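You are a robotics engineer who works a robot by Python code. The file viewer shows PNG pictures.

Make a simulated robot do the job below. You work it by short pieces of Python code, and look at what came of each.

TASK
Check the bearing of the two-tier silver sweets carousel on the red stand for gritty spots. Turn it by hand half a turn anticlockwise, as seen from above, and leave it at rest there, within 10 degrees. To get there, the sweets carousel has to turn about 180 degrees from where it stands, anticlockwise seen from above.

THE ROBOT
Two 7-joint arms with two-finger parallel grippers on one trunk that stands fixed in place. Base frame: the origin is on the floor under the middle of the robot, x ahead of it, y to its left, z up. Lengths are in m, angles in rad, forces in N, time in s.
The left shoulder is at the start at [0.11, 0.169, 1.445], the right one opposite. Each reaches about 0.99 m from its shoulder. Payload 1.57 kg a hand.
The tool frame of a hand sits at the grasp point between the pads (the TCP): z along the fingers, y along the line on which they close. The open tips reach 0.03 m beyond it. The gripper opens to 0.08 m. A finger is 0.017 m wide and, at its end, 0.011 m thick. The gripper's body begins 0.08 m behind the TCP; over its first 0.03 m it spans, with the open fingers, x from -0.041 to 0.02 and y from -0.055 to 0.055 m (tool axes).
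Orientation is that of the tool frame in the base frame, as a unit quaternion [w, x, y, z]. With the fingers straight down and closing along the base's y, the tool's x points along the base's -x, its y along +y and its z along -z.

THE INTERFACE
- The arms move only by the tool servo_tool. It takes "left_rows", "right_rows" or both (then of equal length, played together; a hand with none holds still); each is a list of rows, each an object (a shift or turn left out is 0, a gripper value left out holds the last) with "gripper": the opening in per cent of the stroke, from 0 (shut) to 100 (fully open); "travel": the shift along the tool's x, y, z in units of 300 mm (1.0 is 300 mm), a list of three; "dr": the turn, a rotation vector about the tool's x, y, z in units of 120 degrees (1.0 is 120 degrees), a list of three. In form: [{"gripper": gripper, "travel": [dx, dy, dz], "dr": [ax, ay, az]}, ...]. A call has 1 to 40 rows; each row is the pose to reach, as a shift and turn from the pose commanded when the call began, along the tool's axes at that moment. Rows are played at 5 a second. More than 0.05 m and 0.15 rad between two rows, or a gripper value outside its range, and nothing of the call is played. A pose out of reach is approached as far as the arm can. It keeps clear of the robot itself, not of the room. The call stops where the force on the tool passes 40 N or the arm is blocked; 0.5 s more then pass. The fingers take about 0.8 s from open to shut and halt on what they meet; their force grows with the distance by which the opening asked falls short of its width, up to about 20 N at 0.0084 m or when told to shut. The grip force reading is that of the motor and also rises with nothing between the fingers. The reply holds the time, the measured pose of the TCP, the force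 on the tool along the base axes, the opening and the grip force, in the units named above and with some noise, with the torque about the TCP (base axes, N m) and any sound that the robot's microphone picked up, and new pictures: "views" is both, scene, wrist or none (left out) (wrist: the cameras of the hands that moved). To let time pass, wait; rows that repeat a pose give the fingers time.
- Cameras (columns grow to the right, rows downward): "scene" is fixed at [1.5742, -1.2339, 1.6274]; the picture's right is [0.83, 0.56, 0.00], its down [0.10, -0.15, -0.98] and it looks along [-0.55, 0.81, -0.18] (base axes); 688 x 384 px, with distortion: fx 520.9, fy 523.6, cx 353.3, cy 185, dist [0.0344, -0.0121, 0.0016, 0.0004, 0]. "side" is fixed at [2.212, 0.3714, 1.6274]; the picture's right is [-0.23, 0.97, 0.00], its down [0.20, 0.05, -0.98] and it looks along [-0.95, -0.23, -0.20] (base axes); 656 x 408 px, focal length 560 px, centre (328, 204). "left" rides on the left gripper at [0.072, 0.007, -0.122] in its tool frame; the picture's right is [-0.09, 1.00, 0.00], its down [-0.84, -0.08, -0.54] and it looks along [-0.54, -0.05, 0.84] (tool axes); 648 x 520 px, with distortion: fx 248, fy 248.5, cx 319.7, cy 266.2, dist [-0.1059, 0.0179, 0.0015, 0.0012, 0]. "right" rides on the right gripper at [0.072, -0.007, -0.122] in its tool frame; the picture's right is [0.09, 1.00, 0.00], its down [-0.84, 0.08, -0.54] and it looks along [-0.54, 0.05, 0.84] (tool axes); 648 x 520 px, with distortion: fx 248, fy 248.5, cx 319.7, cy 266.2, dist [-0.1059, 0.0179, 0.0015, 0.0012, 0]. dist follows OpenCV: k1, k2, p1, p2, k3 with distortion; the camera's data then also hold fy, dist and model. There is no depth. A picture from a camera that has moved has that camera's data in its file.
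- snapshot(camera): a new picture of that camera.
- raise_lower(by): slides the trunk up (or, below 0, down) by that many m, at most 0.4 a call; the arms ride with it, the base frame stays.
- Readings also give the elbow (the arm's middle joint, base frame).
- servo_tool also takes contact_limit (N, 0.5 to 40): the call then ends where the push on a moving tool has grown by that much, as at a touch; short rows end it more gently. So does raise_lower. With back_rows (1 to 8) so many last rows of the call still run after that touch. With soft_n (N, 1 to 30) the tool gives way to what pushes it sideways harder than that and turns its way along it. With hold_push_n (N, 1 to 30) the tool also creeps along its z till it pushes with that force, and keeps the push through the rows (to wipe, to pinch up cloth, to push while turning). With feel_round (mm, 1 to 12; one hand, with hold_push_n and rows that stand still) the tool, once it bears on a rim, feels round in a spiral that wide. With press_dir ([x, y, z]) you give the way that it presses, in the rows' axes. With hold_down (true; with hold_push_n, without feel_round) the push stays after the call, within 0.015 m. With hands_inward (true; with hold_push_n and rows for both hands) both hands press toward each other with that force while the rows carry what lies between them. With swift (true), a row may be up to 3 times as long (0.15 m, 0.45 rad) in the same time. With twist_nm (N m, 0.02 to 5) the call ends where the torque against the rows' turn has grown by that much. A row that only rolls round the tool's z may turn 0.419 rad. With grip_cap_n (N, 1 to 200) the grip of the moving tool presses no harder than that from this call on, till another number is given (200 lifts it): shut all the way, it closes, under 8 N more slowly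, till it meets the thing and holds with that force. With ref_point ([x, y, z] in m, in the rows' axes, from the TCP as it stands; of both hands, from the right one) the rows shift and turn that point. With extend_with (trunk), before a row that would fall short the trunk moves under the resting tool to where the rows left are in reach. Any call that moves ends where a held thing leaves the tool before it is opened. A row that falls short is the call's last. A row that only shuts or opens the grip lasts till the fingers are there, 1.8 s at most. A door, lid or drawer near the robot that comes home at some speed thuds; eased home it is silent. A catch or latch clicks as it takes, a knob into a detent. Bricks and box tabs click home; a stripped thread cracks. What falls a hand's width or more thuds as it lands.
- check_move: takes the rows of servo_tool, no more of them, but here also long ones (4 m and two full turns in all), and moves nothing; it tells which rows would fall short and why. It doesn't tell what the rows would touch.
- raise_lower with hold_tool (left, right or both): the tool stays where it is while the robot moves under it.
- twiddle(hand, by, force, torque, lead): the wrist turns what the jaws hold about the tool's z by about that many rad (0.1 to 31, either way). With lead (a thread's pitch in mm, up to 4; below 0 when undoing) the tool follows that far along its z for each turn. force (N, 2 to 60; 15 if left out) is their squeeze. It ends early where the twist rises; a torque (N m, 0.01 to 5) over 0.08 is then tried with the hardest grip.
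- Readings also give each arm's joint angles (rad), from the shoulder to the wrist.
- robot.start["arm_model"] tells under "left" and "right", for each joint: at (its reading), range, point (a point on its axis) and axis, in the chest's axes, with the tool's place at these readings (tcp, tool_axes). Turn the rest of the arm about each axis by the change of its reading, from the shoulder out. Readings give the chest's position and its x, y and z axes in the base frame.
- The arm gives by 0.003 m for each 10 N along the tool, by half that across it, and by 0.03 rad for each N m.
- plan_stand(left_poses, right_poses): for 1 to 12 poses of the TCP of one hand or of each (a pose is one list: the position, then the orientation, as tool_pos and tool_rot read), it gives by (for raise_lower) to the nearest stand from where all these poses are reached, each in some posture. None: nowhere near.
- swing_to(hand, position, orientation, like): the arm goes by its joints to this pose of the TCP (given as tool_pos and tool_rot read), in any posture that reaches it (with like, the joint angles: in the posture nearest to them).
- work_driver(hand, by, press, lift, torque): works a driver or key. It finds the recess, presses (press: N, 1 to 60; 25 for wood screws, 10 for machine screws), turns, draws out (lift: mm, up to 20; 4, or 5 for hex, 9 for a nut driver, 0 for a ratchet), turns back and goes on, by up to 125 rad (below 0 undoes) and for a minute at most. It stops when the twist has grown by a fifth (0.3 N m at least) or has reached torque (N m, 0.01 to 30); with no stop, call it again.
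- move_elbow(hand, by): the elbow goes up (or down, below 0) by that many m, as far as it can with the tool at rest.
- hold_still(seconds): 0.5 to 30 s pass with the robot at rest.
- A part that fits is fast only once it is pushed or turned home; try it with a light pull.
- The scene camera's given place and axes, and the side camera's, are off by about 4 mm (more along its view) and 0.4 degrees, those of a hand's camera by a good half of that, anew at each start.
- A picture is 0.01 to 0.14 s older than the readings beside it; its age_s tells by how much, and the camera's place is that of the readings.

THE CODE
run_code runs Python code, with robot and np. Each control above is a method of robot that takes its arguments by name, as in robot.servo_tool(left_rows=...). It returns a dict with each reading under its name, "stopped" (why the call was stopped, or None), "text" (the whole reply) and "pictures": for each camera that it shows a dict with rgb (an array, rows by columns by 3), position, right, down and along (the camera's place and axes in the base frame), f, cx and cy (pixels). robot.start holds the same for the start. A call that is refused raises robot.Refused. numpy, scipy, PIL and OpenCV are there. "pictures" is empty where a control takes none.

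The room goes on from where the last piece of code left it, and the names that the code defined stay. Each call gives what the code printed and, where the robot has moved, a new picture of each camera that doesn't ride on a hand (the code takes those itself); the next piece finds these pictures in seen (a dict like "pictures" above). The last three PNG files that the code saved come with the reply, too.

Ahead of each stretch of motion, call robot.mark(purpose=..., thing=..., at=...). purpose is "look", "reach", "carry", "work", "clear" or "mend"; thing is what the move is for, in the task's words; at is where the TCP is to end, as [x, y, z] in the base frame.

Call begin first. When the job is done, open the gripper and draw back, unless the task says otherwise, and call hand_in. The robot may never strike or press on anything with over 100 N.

Request:
begin()

```text
The code runs in /workdir/runs/start0.
clock: 0.0
left_tool_pos: [0.6543, 0.1692, 1.1854]
left_tool_rot: [-0.001, 0.0, 1.0, 0.0]
left_force: [0.1, 0.9, -0.2]
left_wrist_torque: [0.0, 0.02, -0.01]
left_grip_width: 0.08
left_grip_force: 0.0
left_joint angles: [0.836, 0.642, -0.517, 0.086, 0.349, -0.691, 0.344]
left_elbow: [0.4678, 0.2325, 1.4058]
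right_tool_pos: [0.6546, -0.1694, 1.1877]
right_tool_rot: [0.0, 0.0, 1.0, 0.001]
right_force: [0.9, -0.4, 1.0]
right_wrist_torque: [0.01, 0.0, -0.03]
right_grip_width: 0.08
right_grip_force: 0.0
right_joint angles: [0.834, 0.644, -0.515, 0.086, 0.356, -0.691, 0.346]
right_elbow: [0.4694, -0.2349, 1.4049]
trunk travel left (down, up): [-0.759, 0.131]
chest position: [0.0047, -0.0005, 1.3601]
chest axes: [[1.0, 0.0, -0.0034], [0.0, 1.0, 0.0], [0.0034, 0.0, 1.0]]
at 0 s; pictures: scene, side
```

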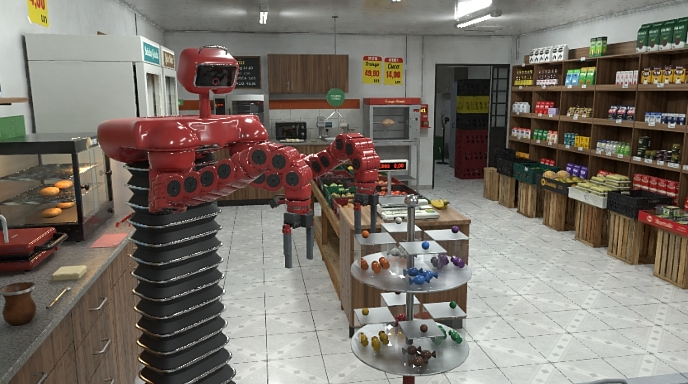

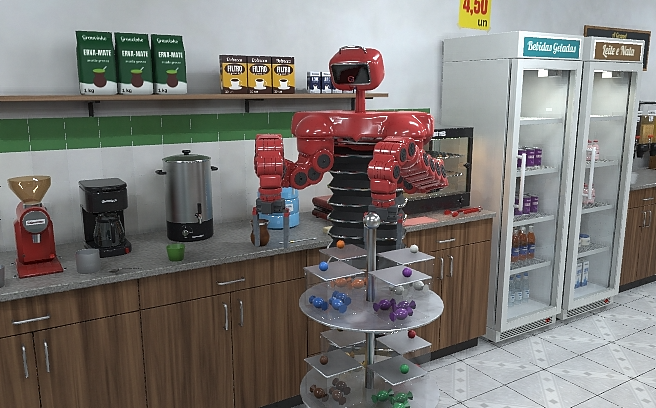

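```python
from PIL import Image
import cv2
print(robot.start.keys())
pics={}
for c in ['scene','side','left','right']:
    r=robot.snapshot(camera=c)
    p=r['pictures'][c]; pics[c]=p
    print(c,{k:v for k,v in p.items() if k!='rgb'})
    Image.fromarray(p['rgb']).save(f'{c}0.png')
def crop(p,box,s,name):
    im=Image.fromarray(p['rgb']).crop(box); im=im.resize((im.width*s,im.height*s),Image.BICUBIC); im.save(name)
crop(pics['scene'],(330,180,490,384),5,'c1.png')
crop(pics['side'],(280,200,460,408),5,'c2.png')
Image.fromarray(np.hstack([pics['left']['rgb'],pics['right']['rgb']])).save('c3.png')
print(robot.start['arm_model'])
```

```text
dict_keys(['stopped', 'text', 'clock', 'left_tool_pos', 'left_tool_rot', 'left_force', 'left_wrist_torque', 'left_grip_width', 'left_grip_force', 'left_joint angles', 'left_elbow', 'right_tool_pos', 'right_tool_rot', 'right_force', 'right_wrist_torque', 'right_grip_width', 'right_grip_force', 'right_joint angles', 'right_elbow', 'trunk travel left (down, up)', 'chest position', 'chest axes', 'pictures', 'arm_model'])
scene {'position': array([ 1.5742, -1.2339,  1.6274]), 'right': array([0.8263, 0.5633, 0.    ]), 'down': array([ 0.1022, -0.1499, -0.9834]), 'along': array([-0.5539,  0.8126, -0.1814]), 'f': 520.9, 'cx': 353.3, 'cy': 185.0, 'fy': 523.6, 'dist': array([ 0.0344, -0.0121,  0.0016,  0.0004,  0.    ]), 'model': 'radial', 'age_s': 0.022}
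side {'position': array([2.212 , 0.3714, 1.6274]), 'right': array([-0.2297,  0.9733,  0.    ]), 'down': array([ 0.1962,  0.0463, -0.9795]), 'along': array([-0.9533, -0.225 , -0.2015]), 'f': 560.5, 'cx': 328.0, 'cy': 204.0, 'age_s': 0.034}
left {'position': array([0.5825, 0.175 , 1.3062]), 'right': array([0.0927, 0.9957, 0.0023]), 'down': array([ 0.8376, -0.0792,  0.5405]), 'along': array([ 0.5384, -0.0482, -0.8413]), 'f': 248.0, 'cx': 319.7, 'cy': 266.2, 'fy': 248.5, 'dist': array([-0.1059,  0.0179,  0.0015,  0.0012,  0.    ]), 'model': 'radial', 'age_s': 0.021}
right {'position': array([ 0.5833, -0.1758,  1.3079]), 'right': array([-0.0924,  0.9957,  0.0011]), 'down': array([0.8372, 0.0771, 0.5414]), 'along': array([ 0.539 ,  0.0509, -0.8408]), 'f': 248.0, 'cx': 319.7, 'cy': 266.2, 'fy': 248.5, 'dist': array([-0.1059,  0.0179,  0.0015,  0.0012,  0.    ]), 'model': 'radial', 'age_s': 0.024}
{'left': {'at': [0.83584, 0.64246, -0.51697, 0.08622, 0.34941, -0.6915, 0.34383], 'range': [[-2.46091, 2.46091], [-0.41888, 0.64577], [-0.62832, 0.62832], [-0.29671, 0.64577], [-2.86234, 2.86234], [-0.68068, 0.68068], [-3.00197, 3.00197]], 'point': [[0.1051, 0.1694, 0.0859], [0.1658, 0.236, -0.0612], [0.2544, 0.2917, -0.0233], [0.4652, 0.2339, 0.0457], [0.5125, 0.2169, 0.0738], [0.6455, 0.1693, 0.0458], [0.6459, 0.1693, -0.0142]], 'axis': [[-0.0034, 0.0, 1.0], [2.2255, -2.0118, 0.0076], [-0.4746, -0.518, 1.8725], [-0.6377, -3.7614, -1.2021], [-0.8217, 0.2952, -0.4876], [-1.0114, -2.8244, -0.0053], [-0.0059, 0.0003, 1.0]], 'slides': [False, False, False, False, False, False, False], 'tcp': [0.6468, 0.1693, -0.1692], 'tool_axes': [[-1.0, 0.0001, -0.0059], [0.0001, 1.0, -0.0003], [0.0059, -0.0003, -1.0]]}, 'right': {'at': [0.83497, 0.64455, -0.51557, 0.08552, 0.3557, -0.6915, 0.3447], 'range':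 [[-2.46091, 2.46091], [-0.41888, 0.64577], [-0.62832, 0.62832], [-0.29671, 0.64577], [-2.86234, 2.86234], [-0.68068, 0.68068], [-3.00197, 3.00197]], 'point': [[0.1051, -0.1694, 0.0859], [0.1659, -0.236, -0.0609], [0.2544, -0.2916, -0.0224], [0.4651, -0.2339, 0.0472], [0.5124, -0.2169, 0.0753], [0.6454, -0.1693, 0.0474], [0.6457, -0.1692, -0.0126]], 'axis': [[0.0034, 0.0, -1.0], [-2.224, -2.0134, -0.0075], [0.4825, -0.526, -1.8683], [0.6257, -3.7578, 1.2195], [0.8213, 0.2952, 0.4883], [1.013, -2.8238, 0.0032], [0.0063, 0.0011, -1.0]], 'slides': [False, False, False, False, False, False, False], 'tcp': [0.6467, -0.169, -0.1676], 'tool_axes': [[-1.0, 0.0003, -0.0063], [0.0003, 1.0, 0.0011], [0.0063, 0.0011, -1.0]]}}
at 0 s; pictures: c1.png, c2.png, c3.png
```

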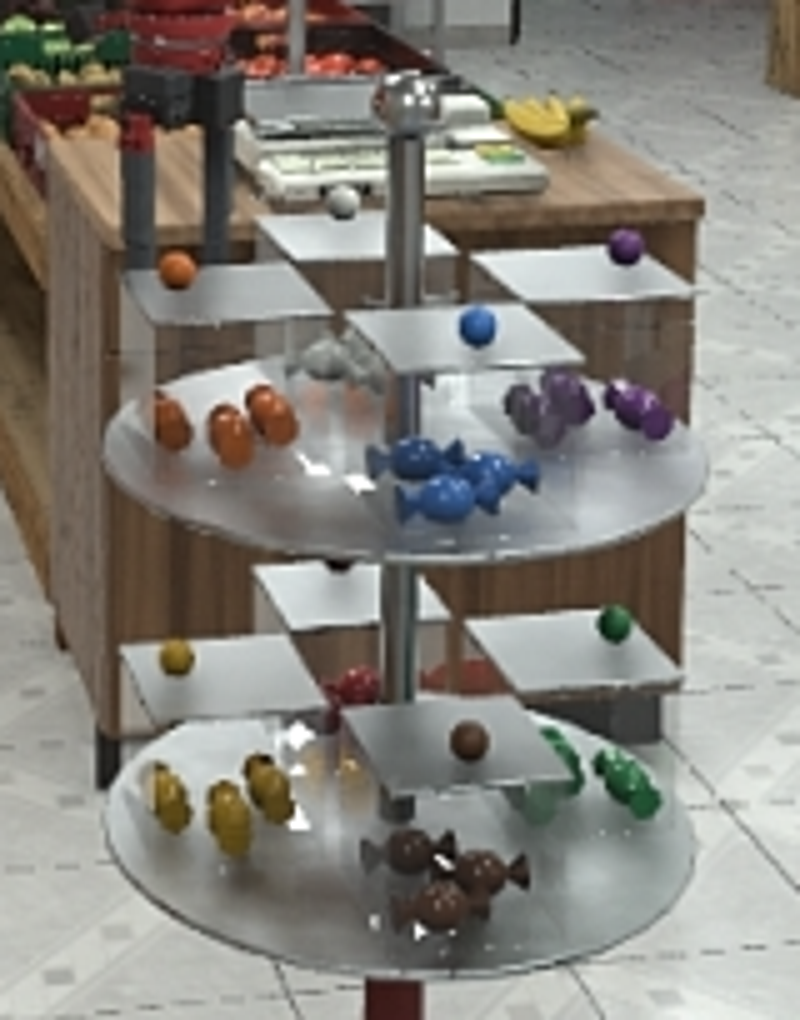

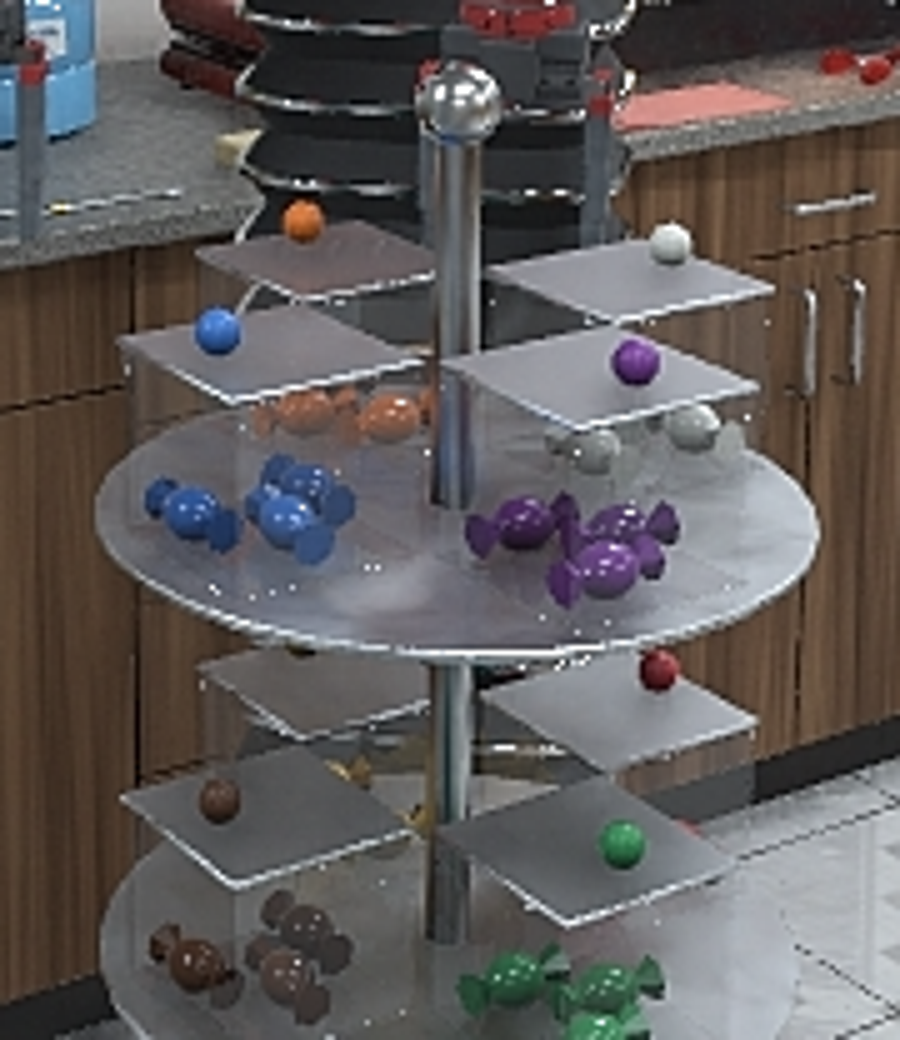

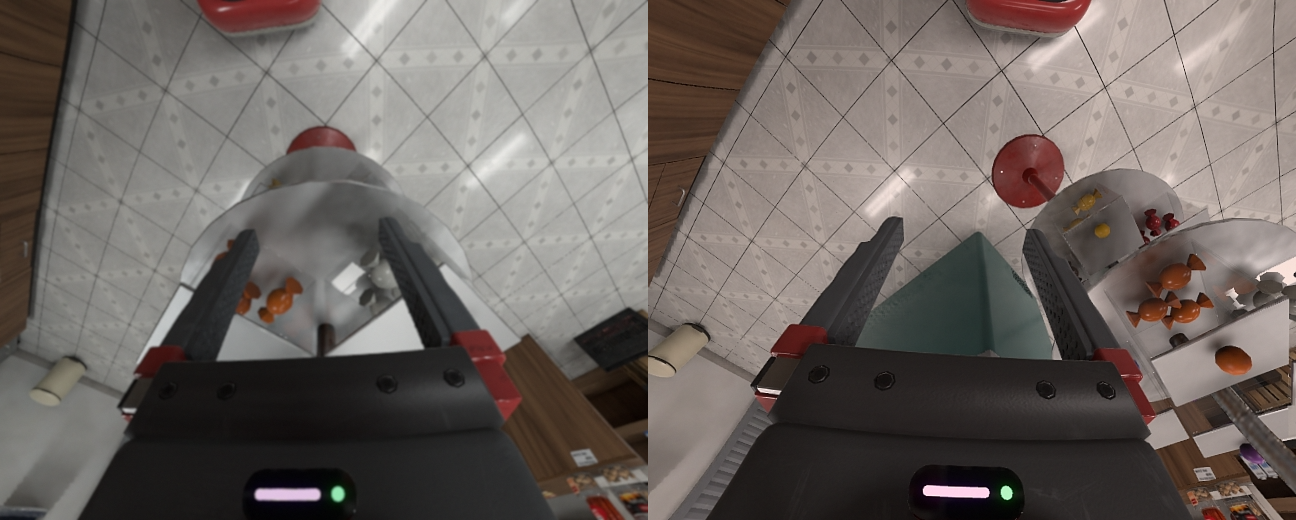

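```python
from scipy.spatial.transform import Rotation as Rot
from scipy.optimize import least_squares
def K(p): return np.array([[p['f'],0,p['cx']],[0,p.get('fy',p['f']),p['cy']],[0,0,1.]])
def D(p): return np.array(p.get('dist',np.zeros(5)),float)
def Rc(p): return np.array([p['right'],p['down'],p['along']])
def ray(p,uv):
    x=cv2.undistortPointsIter(np.array([[uv]],float),K(p),D(p),None,None,(3,100,1e-9))[0,0]
    d=Rc(p).T@np.array([x[0],x[1],1]); return np.array(p['position']),d/np.linalg.norm(d)
def proj(p,X):
    X=np.atleast_2d(X).astype(float); Xc=(X-p['position'])@Rc(p).T
    return cv2.projectPoints(Xc,np.zeros(3),np.zeros(3),K(p),D(p))[0][:,0]
def tri(obs):
    A=np.zeros((3,3));b=np.zeros(3)
    for p,uv in obs:
        o,d=ray(p,uv);M=np.eye(3)-np.outer(d,d);A+=M;b+=M@o
    X=np.linalg.solve(A,b)
    return X,[np.round(proj(p,X)[0]-uv,1) for p,uv in obs]
s1=lambda x,y:(330+(x+.5)/5-.5,180+(y+.5)/5-.5)
s2=lambda x,y:(280+(x+.5)/5-.5,200+(y+.5)/5-.5)
pts={'ball':((407,103),(458,102)),'orange':((177,269),(303,220)),'blue':((477,326),(217,331)),'purple':((625,246),(635,361)),'white':((342,201),(670,244)),'brown':((469,741),(218,800)),'green':((613,623),(621,844))}
P0={}
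for k,(a,b) in pts.items():
    X,e=tri([(pics['scene'],s1(*a)),(pics['side'],s2(*b))]);P0[k]=X;print(k,X.round(4),e)
for k in P0:
    d=P0[k]-P0['ball'];print(k,np.hypot(*d[:2]).round(4),np.degrees(np.arctan2(d[1],d[0])).round(1))
print(proj(pics['right'],P0['orange']),(1233-648,360))
crop(pics['left'],(130,100,530,400),3,'c1.png')
crop(pics['right'],(320,110,648,520),3,'c2.png')
crop(pics['side'],(350,205,395,260),18,'c3.png')
```

```text
ball [0.8381 0.1592 1.2961] [array([-0.2, -1.5]), array([-0.3,  1.8])]
orange [0.7363 0.0571 1.1992] [array([-0.3, -1.7]), array([-0.3,  1.7])]
blue [0.9388 0.0572 1.1982] [array([-0.4, -1.8]), array([-0.5,  2. ])]
purple [0.94   0.261  1.1991] [array([-0.3, -1.5]), array([-0.4,  2. ])]
white [0.7368 0.2605 1.1991] [array([-0.2, -1.5]), array([-0.3,  1.8])]
brown [0.9393 0.0568 0.9496] [array([-0.6, -1.9]), array([-0.7,  2.1])]
green [0.9398 0.2605 0.9502] [array([-0.6, -1.8]), array([-0.6,  2.3])]
ball 0.0 0.0
orange 0.1441 -134.9
blue 0.1433 -45.4
purple 0.144 45.0
white 0.1433 135.0
brown 0.144 -45.3
green 0.1436 44.9
[[576.20972127 369.62796009]] (585, 360)
at 0 s; pictures: c1.png, c2.png, c3.png
```

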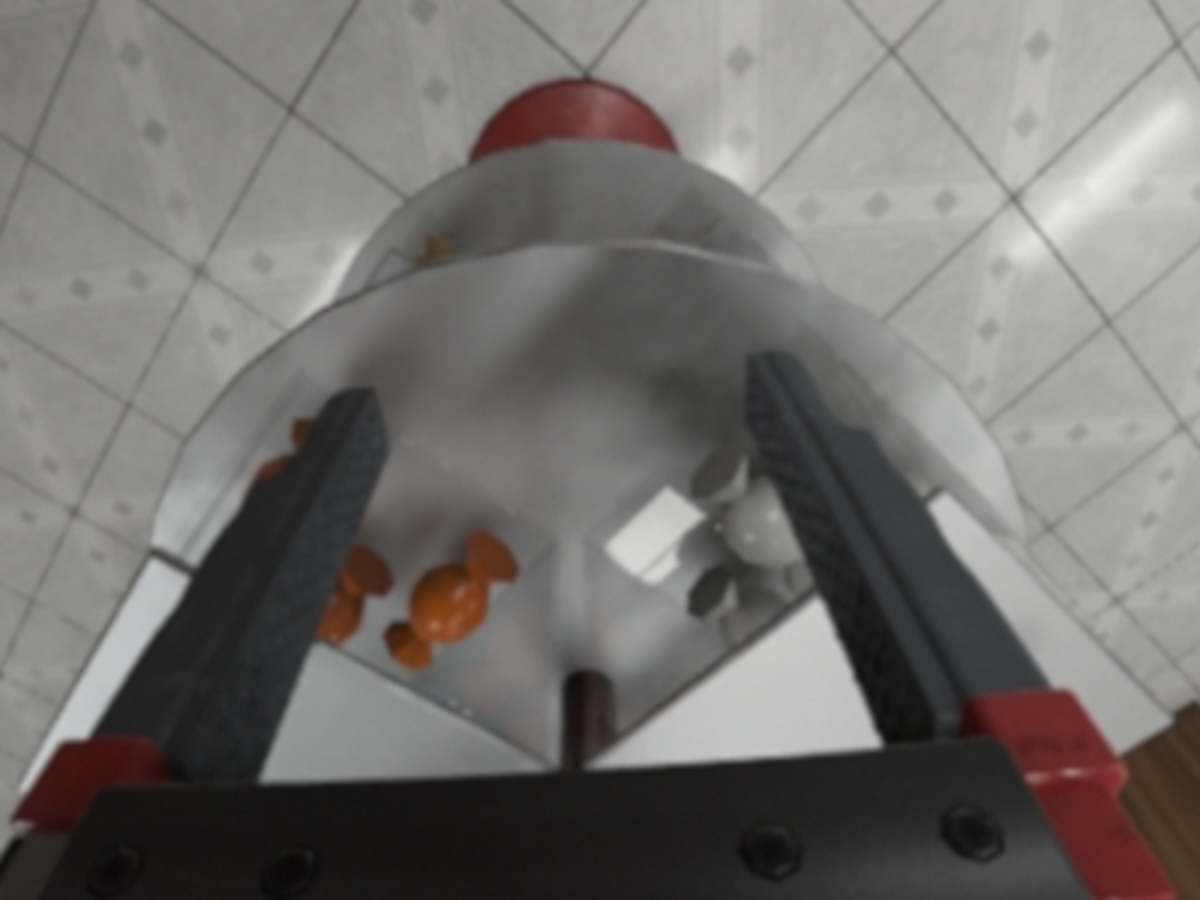

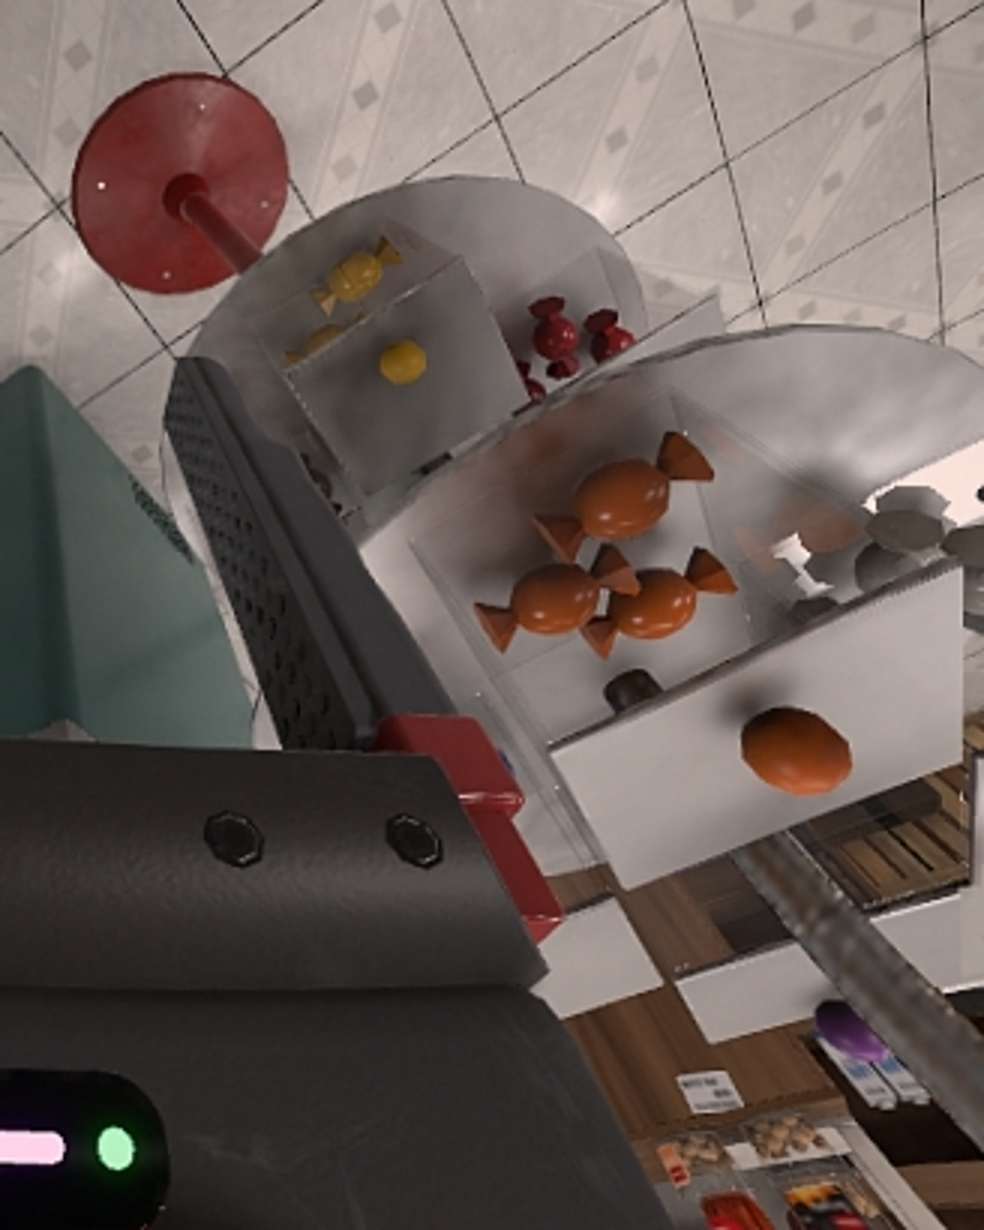

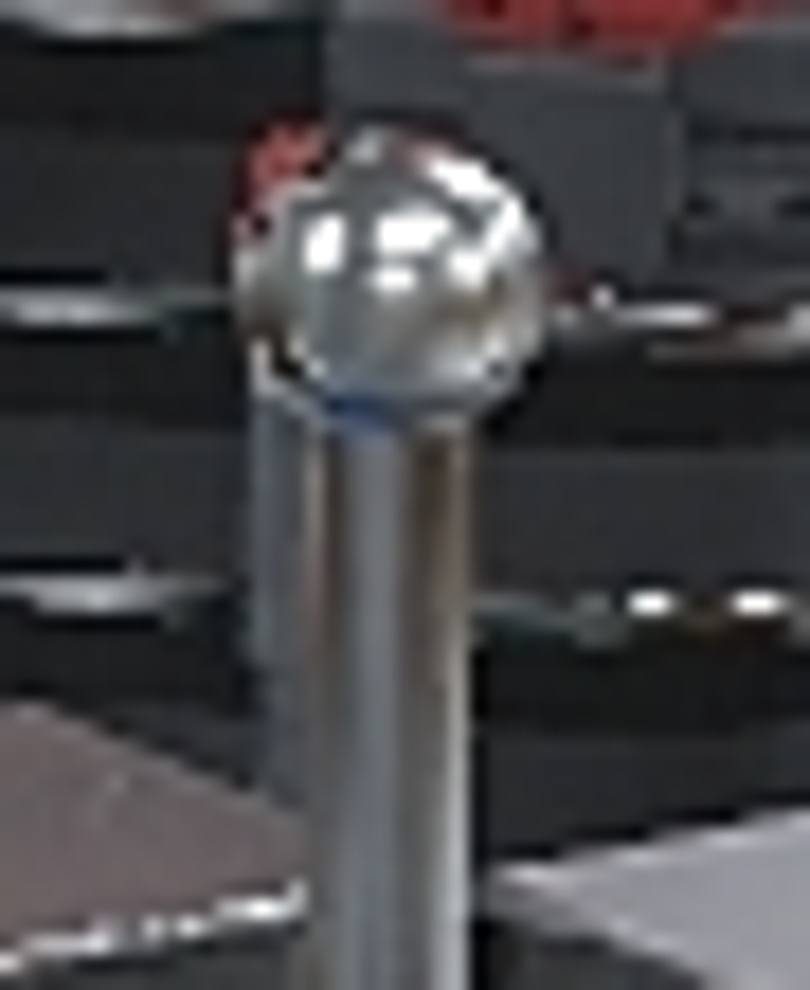

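```python
sr=lambda x,y:(320+(x+.5)/3-.5,110+(y+.5)/3-.5)
sl=lambda x,y:(130+(x+.5)/3-.5,100+(y+.5)/3-.5)
idx={'orange':(0,0),'blue':(1,0),'purple':(2,0),'white':(3,0),'yellow':(0,1),'brown':(1,1),'green':(2,1),'red':(3,1)}
obs=[]
for k,(a,b) in pts.items(): obs+= [('scene',k,s1(*a),.4),('side',k,s2(*b),.4)]
obs+=[('scene','yellow',s1(177,657),.4),('side','red',s2(658,669),.4),('right','orange',sr(796,751),.7),('right','yellow',sr(403,362),.7),('right','purple',sr(853,1031),2),('right','foot',sr(181,184),1.5)]
rim=[('left',0,sl(*q)) for q in [(600,243),(440,266),(335,306),(245,370),(185,440),(780,272),(885,320),(975,410)]]+[('left',1,sl(*q)) for q in [(590,141),(470,165),(380,230),(680,157),(770,210)]]
rim+=[('right',0,sr(*q)) for q in [(820,325),(700,340),(940,346),(560,398),(420,490)]]+[('right',1,sr(*q)) for q in [(460,177),(350,199),(260,259),(560,198),(625,255),(163,450)]]
rim+=[('scene',0,s1(*q)) for q in [(104,452),(710,465),(410,560),(200,527),(620,530)]]+[('scene',1,s1(*q)) for q in [(105,822),(695,845),(400,972)]]
rim+=[('side',0,s2(*q)) for q in [(96,515),(820,530),(460,652),(220,617),(700,622)]]
def model(m,k):
    cx,cy,zb,r,ph,z0,z1=m[:7]
    if k=='ball': return np.array([cx,cy,zb])
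    if k=='foot': return np.array([cx,cy,0.015])
    i,t=idx[k];a=ph+i*np.pi/2
    return np.array([cx+r*np.cos(a),cy+r*np.sin(a),(z0,z1)[t]])
cams=['scene','side','left','right']
def adj(p,c):
    q=dict(p);R=Rot.from_rotvec(c[:3]).as_matrix()@Rc(p)
    q['right'],q['down'],q['along']=R;q['position']=p['position']+Rc(p).T@c[3:];return q
def res(x):
    m=x[:10];C={c:adj(pics[c],x[10+6*i:16+6*i]) for i,c in enumerate(cams)};o=[]
    for c,k,uv,s in obs:o+=list((proj(C[c],model(m,k))[0]-uv)/s)
    a=np.linspace(0,2*np.pi,1441)
    for c,t,uv in rim:
        O,d=ray(C[c],uv);X=O+d*(m[7+t]-O[2])/d[2]
        o.append((np.hypot(X[0]-m[0],X[1]-m[1])-m[9])/(0.002 if c in('left','right') else 0.004))
    for i,c in enumerate(cams):
        s=1 if i<2 else .55
        o+=list(x[10+6*i:13+6*i]/(np.radians(.3)*s))+list(x[13+6*i:16+6*i]/(np.array([.003,.003,.006])*s))
    return np.array(o)
x0=np.r_[.838,.159,1.296,.144,np.radians(-135),1.199,.95,1.08,.83,.2,np.zeros(24)]
S=least_squares(res,x0,x_scale=0.01);xb=S.x
print(xb[:10].round(4),np.degrees(xb[4]));print(np.sqrt(np.diag(np.linalg.inv(S.jac.T@S.jac)))[:10].round(4));print(S.fun.round(1))
CC={c:xb[10+6*i:16+6*i] for i,c in enumerate(cams)}
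ball=xb[:3].copy()
def q2R(q): return Rot.from_quat([q[1],q[2],q[3],q[0]])
def R2q(R): x=R.as_quat();return [x[3],x[0],x[1],x[2]]
Rdown=q2R([0,0,1,0])
def Ryaw(d): return Rot.from_euler('z',d,degrees=True)*Rdown
print(robot.plan_stand(left_poses=[list(ball)+R2q(Ryaw(d)) for d in(-90,0,90)]+[list(ball+[0,0,.075])+R2q(Ryaw(d)) for d in(-90,90)]))
```

```text
[ 0.8263  0.1601  1.2961  0.1448 -2.3556  1.1984  0.9483  1.078   0.828
  0.1885] -134.96543771285346
[0.0018 0.0016 0.0025 0.0005 0.0031 0.0023 0.0026 0.0023 0.0032 0.001 ]
[-0.2  0.2 -0.  -0.2 -0.4  0.4  0.1  0.2  0.2 -0.7  0.1 -0.2  0.   0.2
 -0.1 -0.2  0.2  0.4  0.1 -0.4 -0.  -0.4  0.4 -0.3  0.4  0.   0.1 -0.2
 -0.5  0.1 -0.5  0.7 -0.1 -0.2 -0.2 -0.5 -0.  -0.3  0.2  1.7 -0.2 -0.4
 -0.   0.1  0.5  0.   0.5 -0.2  0.1 -0.1 -0.4  0.3  0.5  0.1  0.8 -0.4
  0.1 -0.1 -0.5  1.   0.4 -0.8 -0.2 -0.5 -0.2  0.3  0.9  1.  -1.4 -0.2
  0.  -0.6 -0.2  0.5 -0.8  0.2 -0.8 -0.6  1.1 -0.4 -0.4 -0.6 -0.   0.2
 -0.2 -0.3  0.2  0.  -0.   0.3  0.4  0.1 -0.4  0.3  0.5  0.2 -0.5 -0.1
  0.4 -0.2  0.2]
{'stopped': None, 'text': 'by: None', 'by': None, 'pictures': {}}
at 0 s; pictures: scene, side
```

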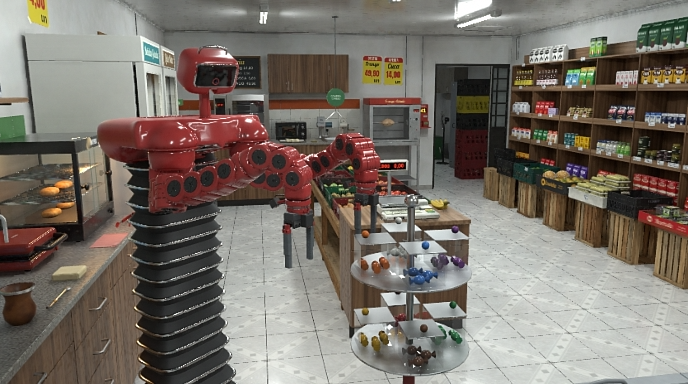

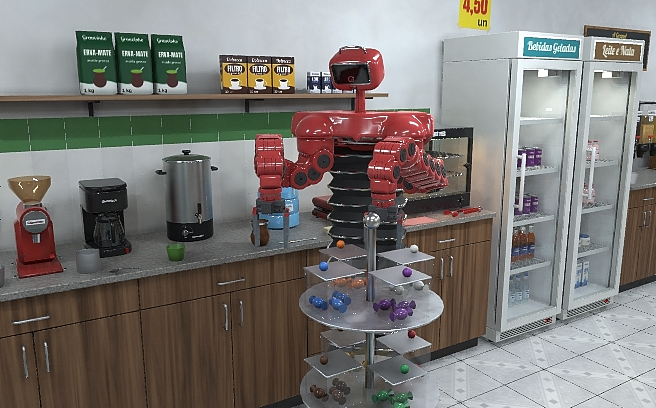

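```python
st=robot.start
def rows_from(p0,R0,poses,g=None):
    out=[]
    for i,(p,R) in enumerate(poses):
        r={'travel':list(R0.inv().apply(np.array(p)-p0)/.3),'dr':list((R0.inv()*R).as_rotvec()/np.radians(120))}
        if g is not None: r['gripper']=float(g[i] if hasattr(g,'__len__') else g)
        out.append(r)
    return out
pL=np.array(st['left_tool_pos']);RL=q2R(st['left_tool_rot'])
for dz in (0,.03,.075):
  for d in(-90,0,90):
    print(dz,d,robot.plan_stand(left_poses=[list(ball+[0,0,dz])+R2q(Ryaw(d))])['text'])
for x in (.68,.72,.76,.78,.80,.826):
    print(x,robot.check_move(left_rows=rows_from(pL,RL,[(pL+[0,0,.11],Rdown),([x,.16,1.296],Rdown)]))['text'])
```

```text
0 -90 by: None
0 0 by: None
0 90 by: None
0.03 -90 by: None
0.03 0 by: None
0.03 90 by: None
0.075 -90 by: None
0.075 0 by: None
0.075 90 by: None
0.68 left hand would fall short: row 1, 2 (row 1: joint 2, 6 at its end (1 is at the shoulder); short by 0.104 m and 0.0 rad; the last pose is in reach with the trunk moved by 0.1 m; with extend_with the robot looks for a place from which the rows are in reach)
0.72 left hand would fall short: row 1, 2 (row 1: joint 2, 6 at its end (1 is at the shoulder); short by 0.104 m and 0.0 rad; no clear posture reaches the last pose from here; it does with the tool turned by [0.367, -0.367, 0.0] rad about the base axes; with extend_with the robot looks for a place from which the rows are in reach)
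0.76 left hand would fall short: row 1, 2 (row 1: joint 2, 6 at its end (1 is at the shoulder); short by 0.104 m and 0.0 rad; no clear posture reaches the last pose from here; it does with the tool turned by [0.367, -0.367, 0.0] rad about the base axes; with extend_with the robot looks for a place from which the rows are in reach)
0.78 left hand would fall short: row 1, 2 (row 1: joint 2, 6 at its end (1 is at the shoulder); short by 0.104 m and 0.0 rad; no clear posture reaches the last pose from here; it does with the tool turned by [0.0, -0.524, 0.0] rad about the base axes; with extend_with the robot looks for a place from which the rows are in reach)
0.8 left hand would fall short: row 1, 2 (row 1: joint 2, 6 at its end (1 is at the shoulder); short by 0.104 m and 0.0 rad; no clear posture reaches the last pose from here; it does with the tool turned by [0.0, -0.524, 0.0] rad about the base axes; with extend_with the robot looks for a place from which the rows are in reach)
0.826 left hand would fall short: row 1, 2 (row 1: joint 2, 6 at its end (1 is at the shoulder); short by 0.104 m and 0.0 rad; no clear posture reaches the last pose from here; with extend_with the robot looks for a place from which the rows are in reach)
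at 0 s; pictures: scene, side
```

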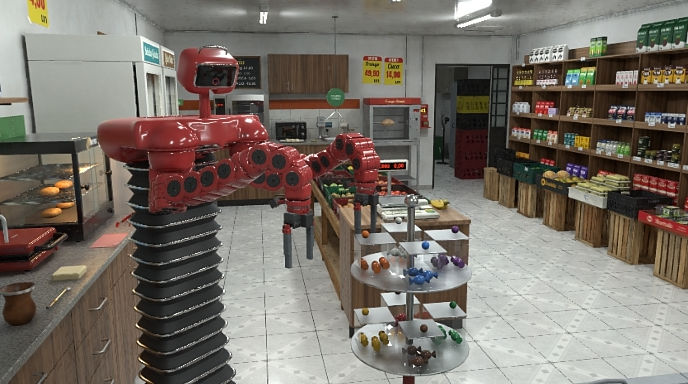

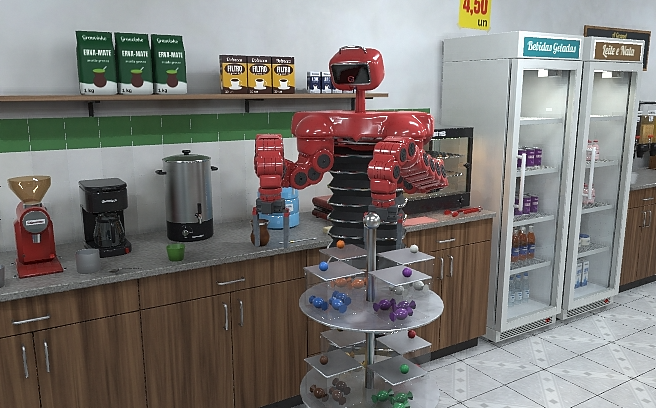

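```python
def Rt(yaw,tilt): return Rot.from_euler('z',yaw,degrees=True)*Rot.from_euler('y',-tilt,degrees=True)*Rdown
print(Rt(-45,60).as_matrix().round(2))
for tilt in (40,50,60,70,80,90):
    print(tilt,[(y,robot.plan_stand(left_poses=[list(ball)+R2q(Rt(y,tilt))])['by']) for y in range(-90,91,15)])
for tilt in (60,80):
    print('R',tilt,[(y,robot.plan_stand(right_poses=[list(ball)+R2q(Rt(y,tilt))])['by']) for y in range(-60,106,15)])
```

```text
[[-0.35  0.71  0.61]
 [ 0.35  0.71 -0.61]
 [-0.87 -0.   -0.5 ]]
40 [(-90, None), (-75, None), (-60, None), (-45, 0.1), (-30, 0.0), (-15, 0.0), (0, 0.0), (15, 0.0), (30, 0.0), (45, 0.1), (60, None), (75, None), (90, None)]
50 [(-90, None), (-75, None), (-60, None), (-45, 0.0), (-30, 0.0), (-15, 0.0), (0, 0.0), (15, 0.0), (30, 0.0), (45, 0.0), (60, None), (75, None), (90, None)]
60 [(-90, None), (-75, None), (-60, None), (-45, 0.0), (-30, 0.0), (-15, 0.0), (0, 0.0), (15, 0.0), (30, 0.0), (45, 0.0), (60, None), (75, None), (90, None)]
70 [(-90, None), (-75, None), (-60, None), (-45, 0.0), (-30, 0.0), (-15, 0.0), (0, 0.0), (15, 0.0), (30, 0.0), (45, 0.0), (60, None), (75, None), (90, None)]
80 [(-90, None), (-75, None), (-60, None), (-45, 0.0), (-30, 0.0), (-15, 0.0), (0, 0.0), (15, 0.0), (30, 0.0), (45, 0.0), (60, None), (75, None), (90, None)]
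90 [(-90, None), (-75, None), (-60, None), (-45, 0.0), (-30, 0.0), (-15, 0.0), (0, 0.0), (15, 0.0), (30, 0.0), (45, 0.0), (60, None), (75, None), (90, None)]
R 60 [(-60, None), (-45, None), (-30, None), (-15, None), (0, None), (15, None), (30, 0.0), (45, 0.0), (60, None), (75, None), (90, None), (105, None)]
R 80 [(-60, None), (-45, None), (-30, None), (-15, None), (0, None), (15, -0.2), (30, 0.0), (45, 0.0), (60, -0.1), (75, None), (90, None), (105, None)]
at 0 s; pictures: scene, side
```

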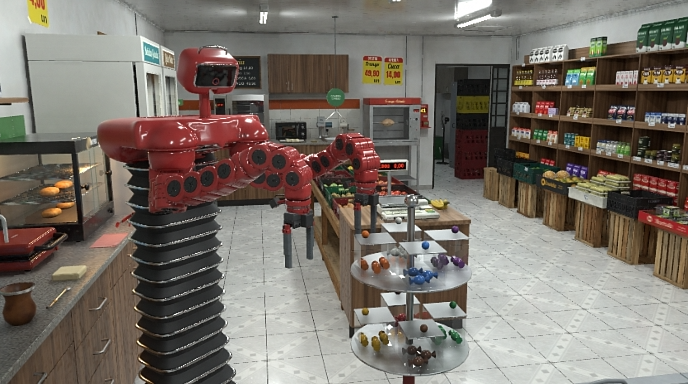

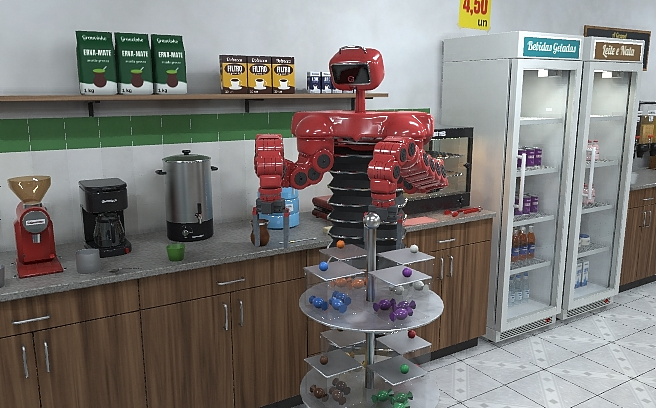

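```python
A={c:adj(pics[c],CC[c]) for c in cams}
def onz(p,uv,z):
    O,d=ray(p,uv);return O+d*(z-O[2])/d[2]
print(tri([(A['scene'],s1(583,358)),(A['side'],s2(424,355))]),tri([(A['scene'],s1(583,358)),(A['side'],s2(234,400))]))
for q in [(118,342),(234,400),(424,355),(441,362),(574,427),(758,385),(625,325),(773,287),(487,268),(195,252)]:
    X=onz(A['side'],s2(*q),1.187)-ball;print(q,X[:2].round(3),np.hypot(*X[:2]).round(3))
def sm(s): s=np.clip(s,0,1);return s*s*(3-2*s)
def bez(P,s):
    P=[np.array(p,float) for p in P]
    while len(P)>1:P=[a+(b-a)*s for a,b in zip(P,P[1:])]
    return P[0]
def approach(tilt,y0,n,back=.075):
    pre=ball-Rt(y0,tilt).apply([0,0,back]);out=[]
    for i in range(1,n+1):
        s=sm(i/n)
        out.append((bez([pL,pL+[.02,0,.06],pre-[.06,-.0,.01],pre],s),Rt(y0*sm((s-.25)/.75),tilt*(1-(1-s)**2))))
    return out
for tilt in (50,60,70,80):
  for y0 in (-50,-45,-40):
    poses=approach(tilt,y0,10)+[(ball,Rt(y0+d,tilt)) for d in list(range(0,91,10))+list(range(80,-1,-10))+list(range(10,91,10))]
    print(tilt,y0,robot.check_move(left_rows=rows_from(pL,RL,poses))['text'])
```

```text
(array([0.94317246, 0.15871945, 1.17676791]), [array([-1.5, -7. ]), array([-2. ,  8.5])]) (array([0.9842812 , 0.07938843, 1.18326083]), [array([ 0. , -0.1]), array([-0.,  0.])])
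(118, 342) [ 0.097 -0.155] 0.182
(234, 400) [ 0.168 -0.078] 0.185
(424, 355) [ 0.082 -0.002] 0.083
(441, 362) [0.091 0.007] 0.092
(574, 427) [0.169 0.081] 0.187
(758, 385) [0.091 0.16 ] 0.184
(625, 325) [0.012 0.089] 0.09
(773, 287) [-0.071  0.159] 0.175
(487, 268) [-0.072  0.006] 0.072
(195, 252) [-0.066 -0.156] 0.169
50 -50 left hand would fall short: row 3, 4, 5, 6, 11 (row 3: joint 3, 6 at its end (1 is at the shoulder); short by 0.017 m and 0.122 rad; another posture of the arm reaches the last pose; with extend_with the robot looks for a place from which the rows are in reach)
50 -45 left hand would fall short: row 3, 4, 5, 6 (row 3: joint 3, 6 at its end (1 is at the shoulder); short by 0.017 m and 0.122 rad; another posture of the arm reaches the last pose; with extend_with the robot looks for a place from which the rows are in reach)
50 -40 left hand would fall short: row 3, 4, 5, 6 (row 3: joint 3, 6 at its end (1 is at the shoulder); short by 0.018 m and 0.14 rad; the last pose is in reach with the trunk moved by 0.05 m; with extend_with the robot looks for a place from which the rows are in reach)
60 -50 left hand would fall short: row 3, 4, 5, 6, 7 (row 3: joint 3, 6 at its end (1 is at the shoulder); short by 0.024 m and 0.227 rad; another posture of the arm reaches the last pose; with extend_with the robot looks for a place from which the rows are in reach)
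60 -45 left hand would fall short: row 3, 4, 5, 6, 7 (row 3: joint 3, 6 at its end (1 is at the shoulder); short by 0.024 m and 0.227 rad; another posture of the arm reaches the last pose; with extend_with the robot looks for a place from which the rows are in reach)
60 -40 left hand would fall short: row 3, 4, 5, 6, 7, 8 (row 3: joint 3, 6 at its end (1 is at the shoulder); short by 0.023 m and 0.227 rad; another posture of the arm reaches the last pose; with extend_with the robot looks for a place from which the rows are in reach)
70 -50 left hand would fall short: row 2, 3, 4, 5, 6, 7, 8, 9 (row 2: joint 3, 6 at its end (1 is at the shoulder); short by 0.005 m and 0.07 rad; another posture of the arm reaches the last pose; with extend_with the robot looks for a place from which the rows are in reach)
70 -45 left hand would fall short: row 2, 3, 4, 5, 6, 7, 8, 9, 10 (row 2: joint 3, 6 at its end (1 is at the shoulder); short by 0.005 m and 0.07 rad; another posture of the arm reaches the last pose; with extend_with the robot looks for a place from which the rows are in reach)
70 -40 left hand would fall short: row 2, 3, 4, 5, 6, 7, 8, 9, 10 (row 2: joint 3, 6 at its end (1 is at the shoulder); short by 0.005 m and 0.07 rad; another posture of the arm reaches the last pose; with extend_with the robot looks for a place from which the rows are in reach)
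80 -50 left hand would fall short: row 2, 3, 4, 5, 6, 7, 8, 9, 10, 11 (row 2: joint 3, 6 at its end (1 is at the shoulder); short by 0.006 m and 0.105 rad; another posture of the arm reaches the last pose; with extend_with the robot looks for a place from which the rows are in reach)
80 -45 left hand would fall short: row 2, 3, 4, 5, 6, 7, 8, 9, 10, 11 (row 2: joint 3, 6 at its end (1 is at the shoulder); short by 0.006 m and 0.105 rad; another posture of the arm reaches the last pose; with extend_with the robot looks for a place from which the rows are in reach)
80 -40 left hand would fall short: row 2, 3, 4, 5, 6, 7, 8, 9, 10, 11, 12, 13, 14, 15, 16, 17, 18, 19 (row 2: joint 3, 6 at its end (1 is at the shoulder); short by 0.006 m and 0.105 rad; another posture of the arm reaches the last pose; with extend_with the robot looks for a place from which the rows are in reach)
at 0 s; pictures: scene, side
```

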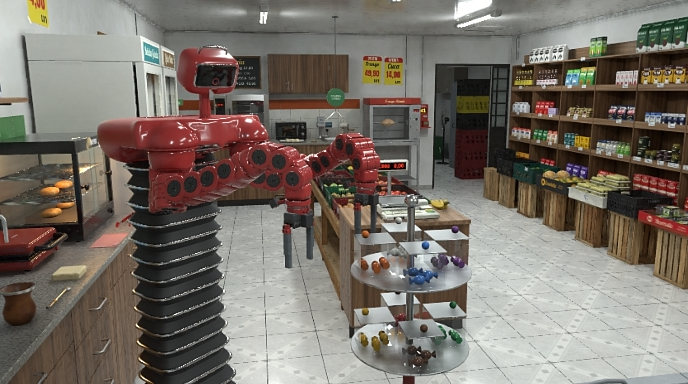

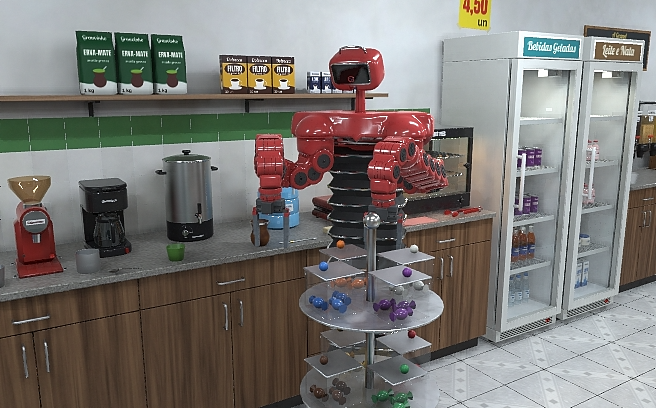

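```python
LW=.22
def approach2(p0,tilt,y0,n,back=.065,b=None):
    b=ball if b is None else b
    R1=Rt(y0,tilt);w0=p0+[0,0,LW];w1=b-R1.apply([0,0,back+LW]);out=[]
    for i in range(1,n+1):
        s=sm(i/n);R=Rt(y0*s,tilt*s)
        out.append((w0+(w1-w0)*s+R.apply([0,0,LW]),R))
    return out
for h in (.05,.08,.11):
 for tilt in (45,52,60):
  for y0,span in ((-45,90),(-50,102)):
    poses=approach2(pL+[0,0,h],tilt,y0,9)+[(ball,Rt(y0+d*span/90,tilt)) for d in list(range(0,91,10))+list(range(80,-1,-10))+list(range(10,91,10))]
    poses.append((ball-poses[-1][1].apply([0,0,.08]),poses[-1][1]))
    poses=[(p-[0,0,h],R) for p,R in poses]
    print(h,tilt,y0,robot.check_move(left_rows=rows_from(pL,RL,poses))['text'][:170])
```

```text
0.05 45 -45 every row is in reach
0.05 45 -50 left hand would fall short: row 10, 19, 37, 38 (row 10: joint 2 at its end (1 is at the shoulder); short by 0.011 m and 0.0 rad; the last pose is in reach with the trunk 
0.05 52 -45 every row is in reach
0.05 52 -50 every row is in reach
0.05 60 -45 every row is in reach
0.05 60 -50 every row is in reach
0.08 45 -45 every row is in reach
0.08 45 -50 left hand would fall short: row 38 (row 38: the arm can't take that pose from this posture; short by 0.05 m and 0.017 rad; another posture of the arm reaches the last pos
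0.08 52 -45 every row is in reach
0.08 52 -50 every row is in reach
0.08 60 -45 every row is in reach
0.08 60 -50 every row is in reach
0.11 45 -45 every row is in reach
0.11 45 -50 every row is in reach
0.11 52 -45 every row is in reach
0.11 52 -50 every row is in reach
0.11 60 -45 every row is in reach
0.11 60 -50 every row is in reach
at 0 s; pictures: scene, side
```

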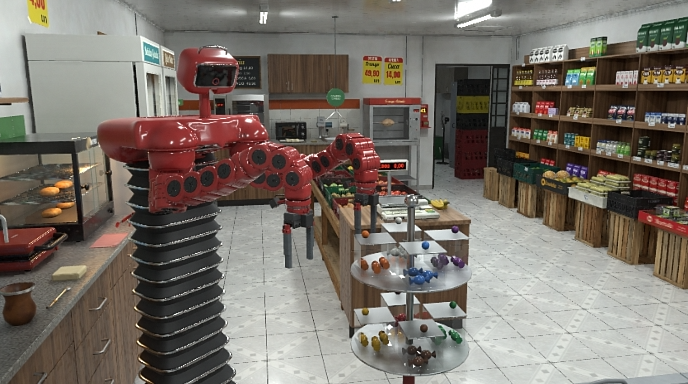

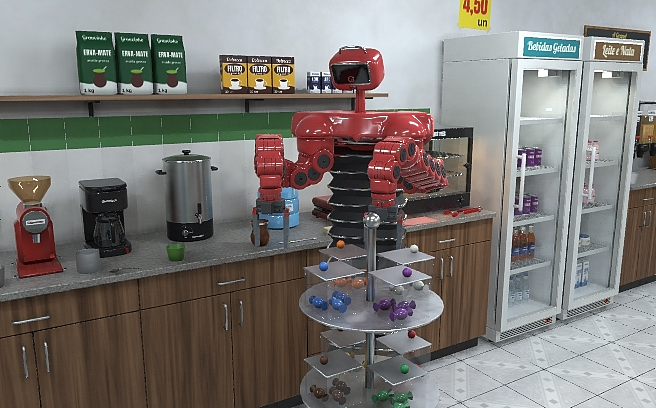

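```python
TILT=56;Y0=-48;H=.09
def hand_pts(w=.08):
    P=[[x,s*y,z] for x in(-.009,.009) for s in(-1,1) for y in(w/2,w/2+.013) for z in np.linspace(-.08,.03,12)]
    P+=[[x,y,z] for x in(-.041,.02) for y in(-.055,0,.055) for z in(-.08,-.11)]
    P+=[[x,y,z] for x in(.05,.1) for y in(-.025,.04) for z in(-.10,-.16)]
    return np.array(P)
def clear(p,R,w=.08):
    X=R.apply(hand_pts(w))+p
    db=np.linalg.norm(X-ball,axis=1).min()-.022
    m=X[:,2]<ball[2]
    dp=(np.linalg.norm((X-ball)[m,:2],axis=1).min()-.012) if m.any() else 9
    return round(X[:,2].min()-1.212,3),round(db,3),round(dp,3)
for p,R in approach2(pL+[0,0,H],TILT,Y0,14)+[(ball,Rt(Y0,TILT))]: print(p.round(3),clear(p,R))
```

```text
[0.658 0.172 1.275] (np.float64(0.033), np.float64(0.12), np.float64(0.15))
[0.667 0.178 1.274] (np.float64(0.031), np.float64(0.115), np.float64(0.14))
[0.681 0.186 1.272] (np.float64(0.029), np.float64(0.109), np.float64(0.126))
[0.699 0.195 1.272] (np.float64(0.028), np.float64(0.102), np.float64(0.108))
[0.718 0.203 1.273] (np.float64(0.029), np.float64(0.089), np.float64(0.089))
[0.738 0.208 1.276] (np.float64(0.033), np.float64(0.072), np.float64(0.071))
[0.756 0.21  1.281] (np.float64(0.038), np.float64(0.055), np.float64(0.055))
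[0.77  0.21  1.289] (np.float64(0.047), np.float64(0.039), np.float64(0.043))
[0.781 0.209 1.298] (np.float64(0.057), np.float64(0.027), np.float64(0.034))
[0.787 0.206 1.308] (np.float64(0.068), np.float64(0.021), np.float64(0.031))
[0.79  0.204 1.317] (np.float64(0.079), np.float64(0.021), np.float64(0.039))
[0.791 0.202 1.325] (np.float64(0.088), np.float64(0.026), 9)
[0.79 0.2  1.33] (np.float64(0.093), np.float64(0.03), 9)
[0.79  0.2   1.332] (np.float64(0.093), np.float64(0.032), 9)
[0.826 0.16  1.296] (np.float64(0.057), np.float64(0.019), np.float64(0.028))
at 0 s; pictures: none, as the robot has not moved
```

```python
robot.mark(purpose='reach',thing='top ball of the sweets carousel',at=[float(v) for v in ball])
r=robot.raise_lower(by=H);print(r['text'])
p1=np.array(r['left_tool_pos']);R1=q2R(r['left_tool_rot'])
poses=approach2(p1,TILT,Y0,15,back=.075)
rows=rows_from(p1,R1,poses)
c=robot.check_move(left_rows=rows)['text'];print(c)
if c.startswith('every row') and not r['stopped']:
    r=robot.servo_tool(left_rows=rows,views='wrist');print(r['text'])
    pw=r['pictures']['left'];print(proj(pw,ball))
    crop(pw,(0,0,648,520),2,'c1.png')
```

```text
clock: 1.7
left_tool_pos: [0.6557, 0.1696, 1.2745]
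left_tool_rot: [-0.002, 0.0, 1.0, 0.001]
left_force: [-0.3, -1.2, -0.6]
left_wrist_torque: [0.04, 0.01, 0.01]
left_grip_width: 0.08
left_grip_force: 0.0
left_joint angles: [0.834, 0.644, -0.517, 0.084, 0.353, -0.689, 0.342]
left_elbow: [0.4704, 0.2346, 1.4967]
right_tool_pos: [0.6556, -0.169, 1.2774]
right_tool_rot: [0.0, 0.0, 1.0, 0.001]
right_force: [0.3, -0.2, 0.2]
right_wrist_torque: [-0.02, -0.01, 0.0]
right_grip_width: 0.08
right_grip_force: 0.0
right_joint angles: [0.831, 0.646, -0.513, 0.084, 0.358, -0.691, 0.342]
right_elbow: [0.4704, -0.2341, 1.4981]
trunk travel left (down, up): [-0.849, 0.041]
chest position: [0.0055, -0.0003, 1.4503]
chest axes: [[1.0, 0.0, -0.0037], [0.0, 1.0, 0.0], [0.0037, 0.0, 1.0]]
every row is in reach
clock: 6.0
left_tool_pos: [0.7827, 0.2049, 1.3418]
left_tool_rot: [0.43, 0.359, 0.806, -0.191]
left_force: [-0.2, 0.7, -0.3]
left_wrist_torque: [-0.02, -0.03, 0.0]
left_grip_width: 0.08
left_grip_force: 0.1
left_joint angles: [0.853, 0.489, -0.323, 0.176, 0.752, -0.527, -0.812]
left_elbow: [0.464, 0.3468, 1.3998]
right_tool_pos: [0.654, -0.1688, 1.2777]
right_tool_rot: [0.0, 0.0, 1.0, 0.001]
right_force: [0.3, 0.5, 0.1]
right_wrist_torque: [0.0, 0.01, -0.02]
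right_grip_width: 0.08
right_grip_force: 0.1
right_joint angles: [0.838, 0.646, -0.517, 0.084, 0.36, -0.691, 0.346]
right_elbow: [0.4704, -0.2341, 1.4981]
left joints allow a turn about the tool's z of: [2.094, -4.014]
trunk travel left (down, up): [-0.849, 0.041]
chest position: [0.0051, 0.0001, 1.4507]
chest axes: [[1.0, 0.0, -0.0034], [0.0, 1.0, -0.0003], [0.0034, 0.0003, 1.0]]
[[321.34806471 208.76431434]]
at 6 s; pictures: scene, side, c1.png
```

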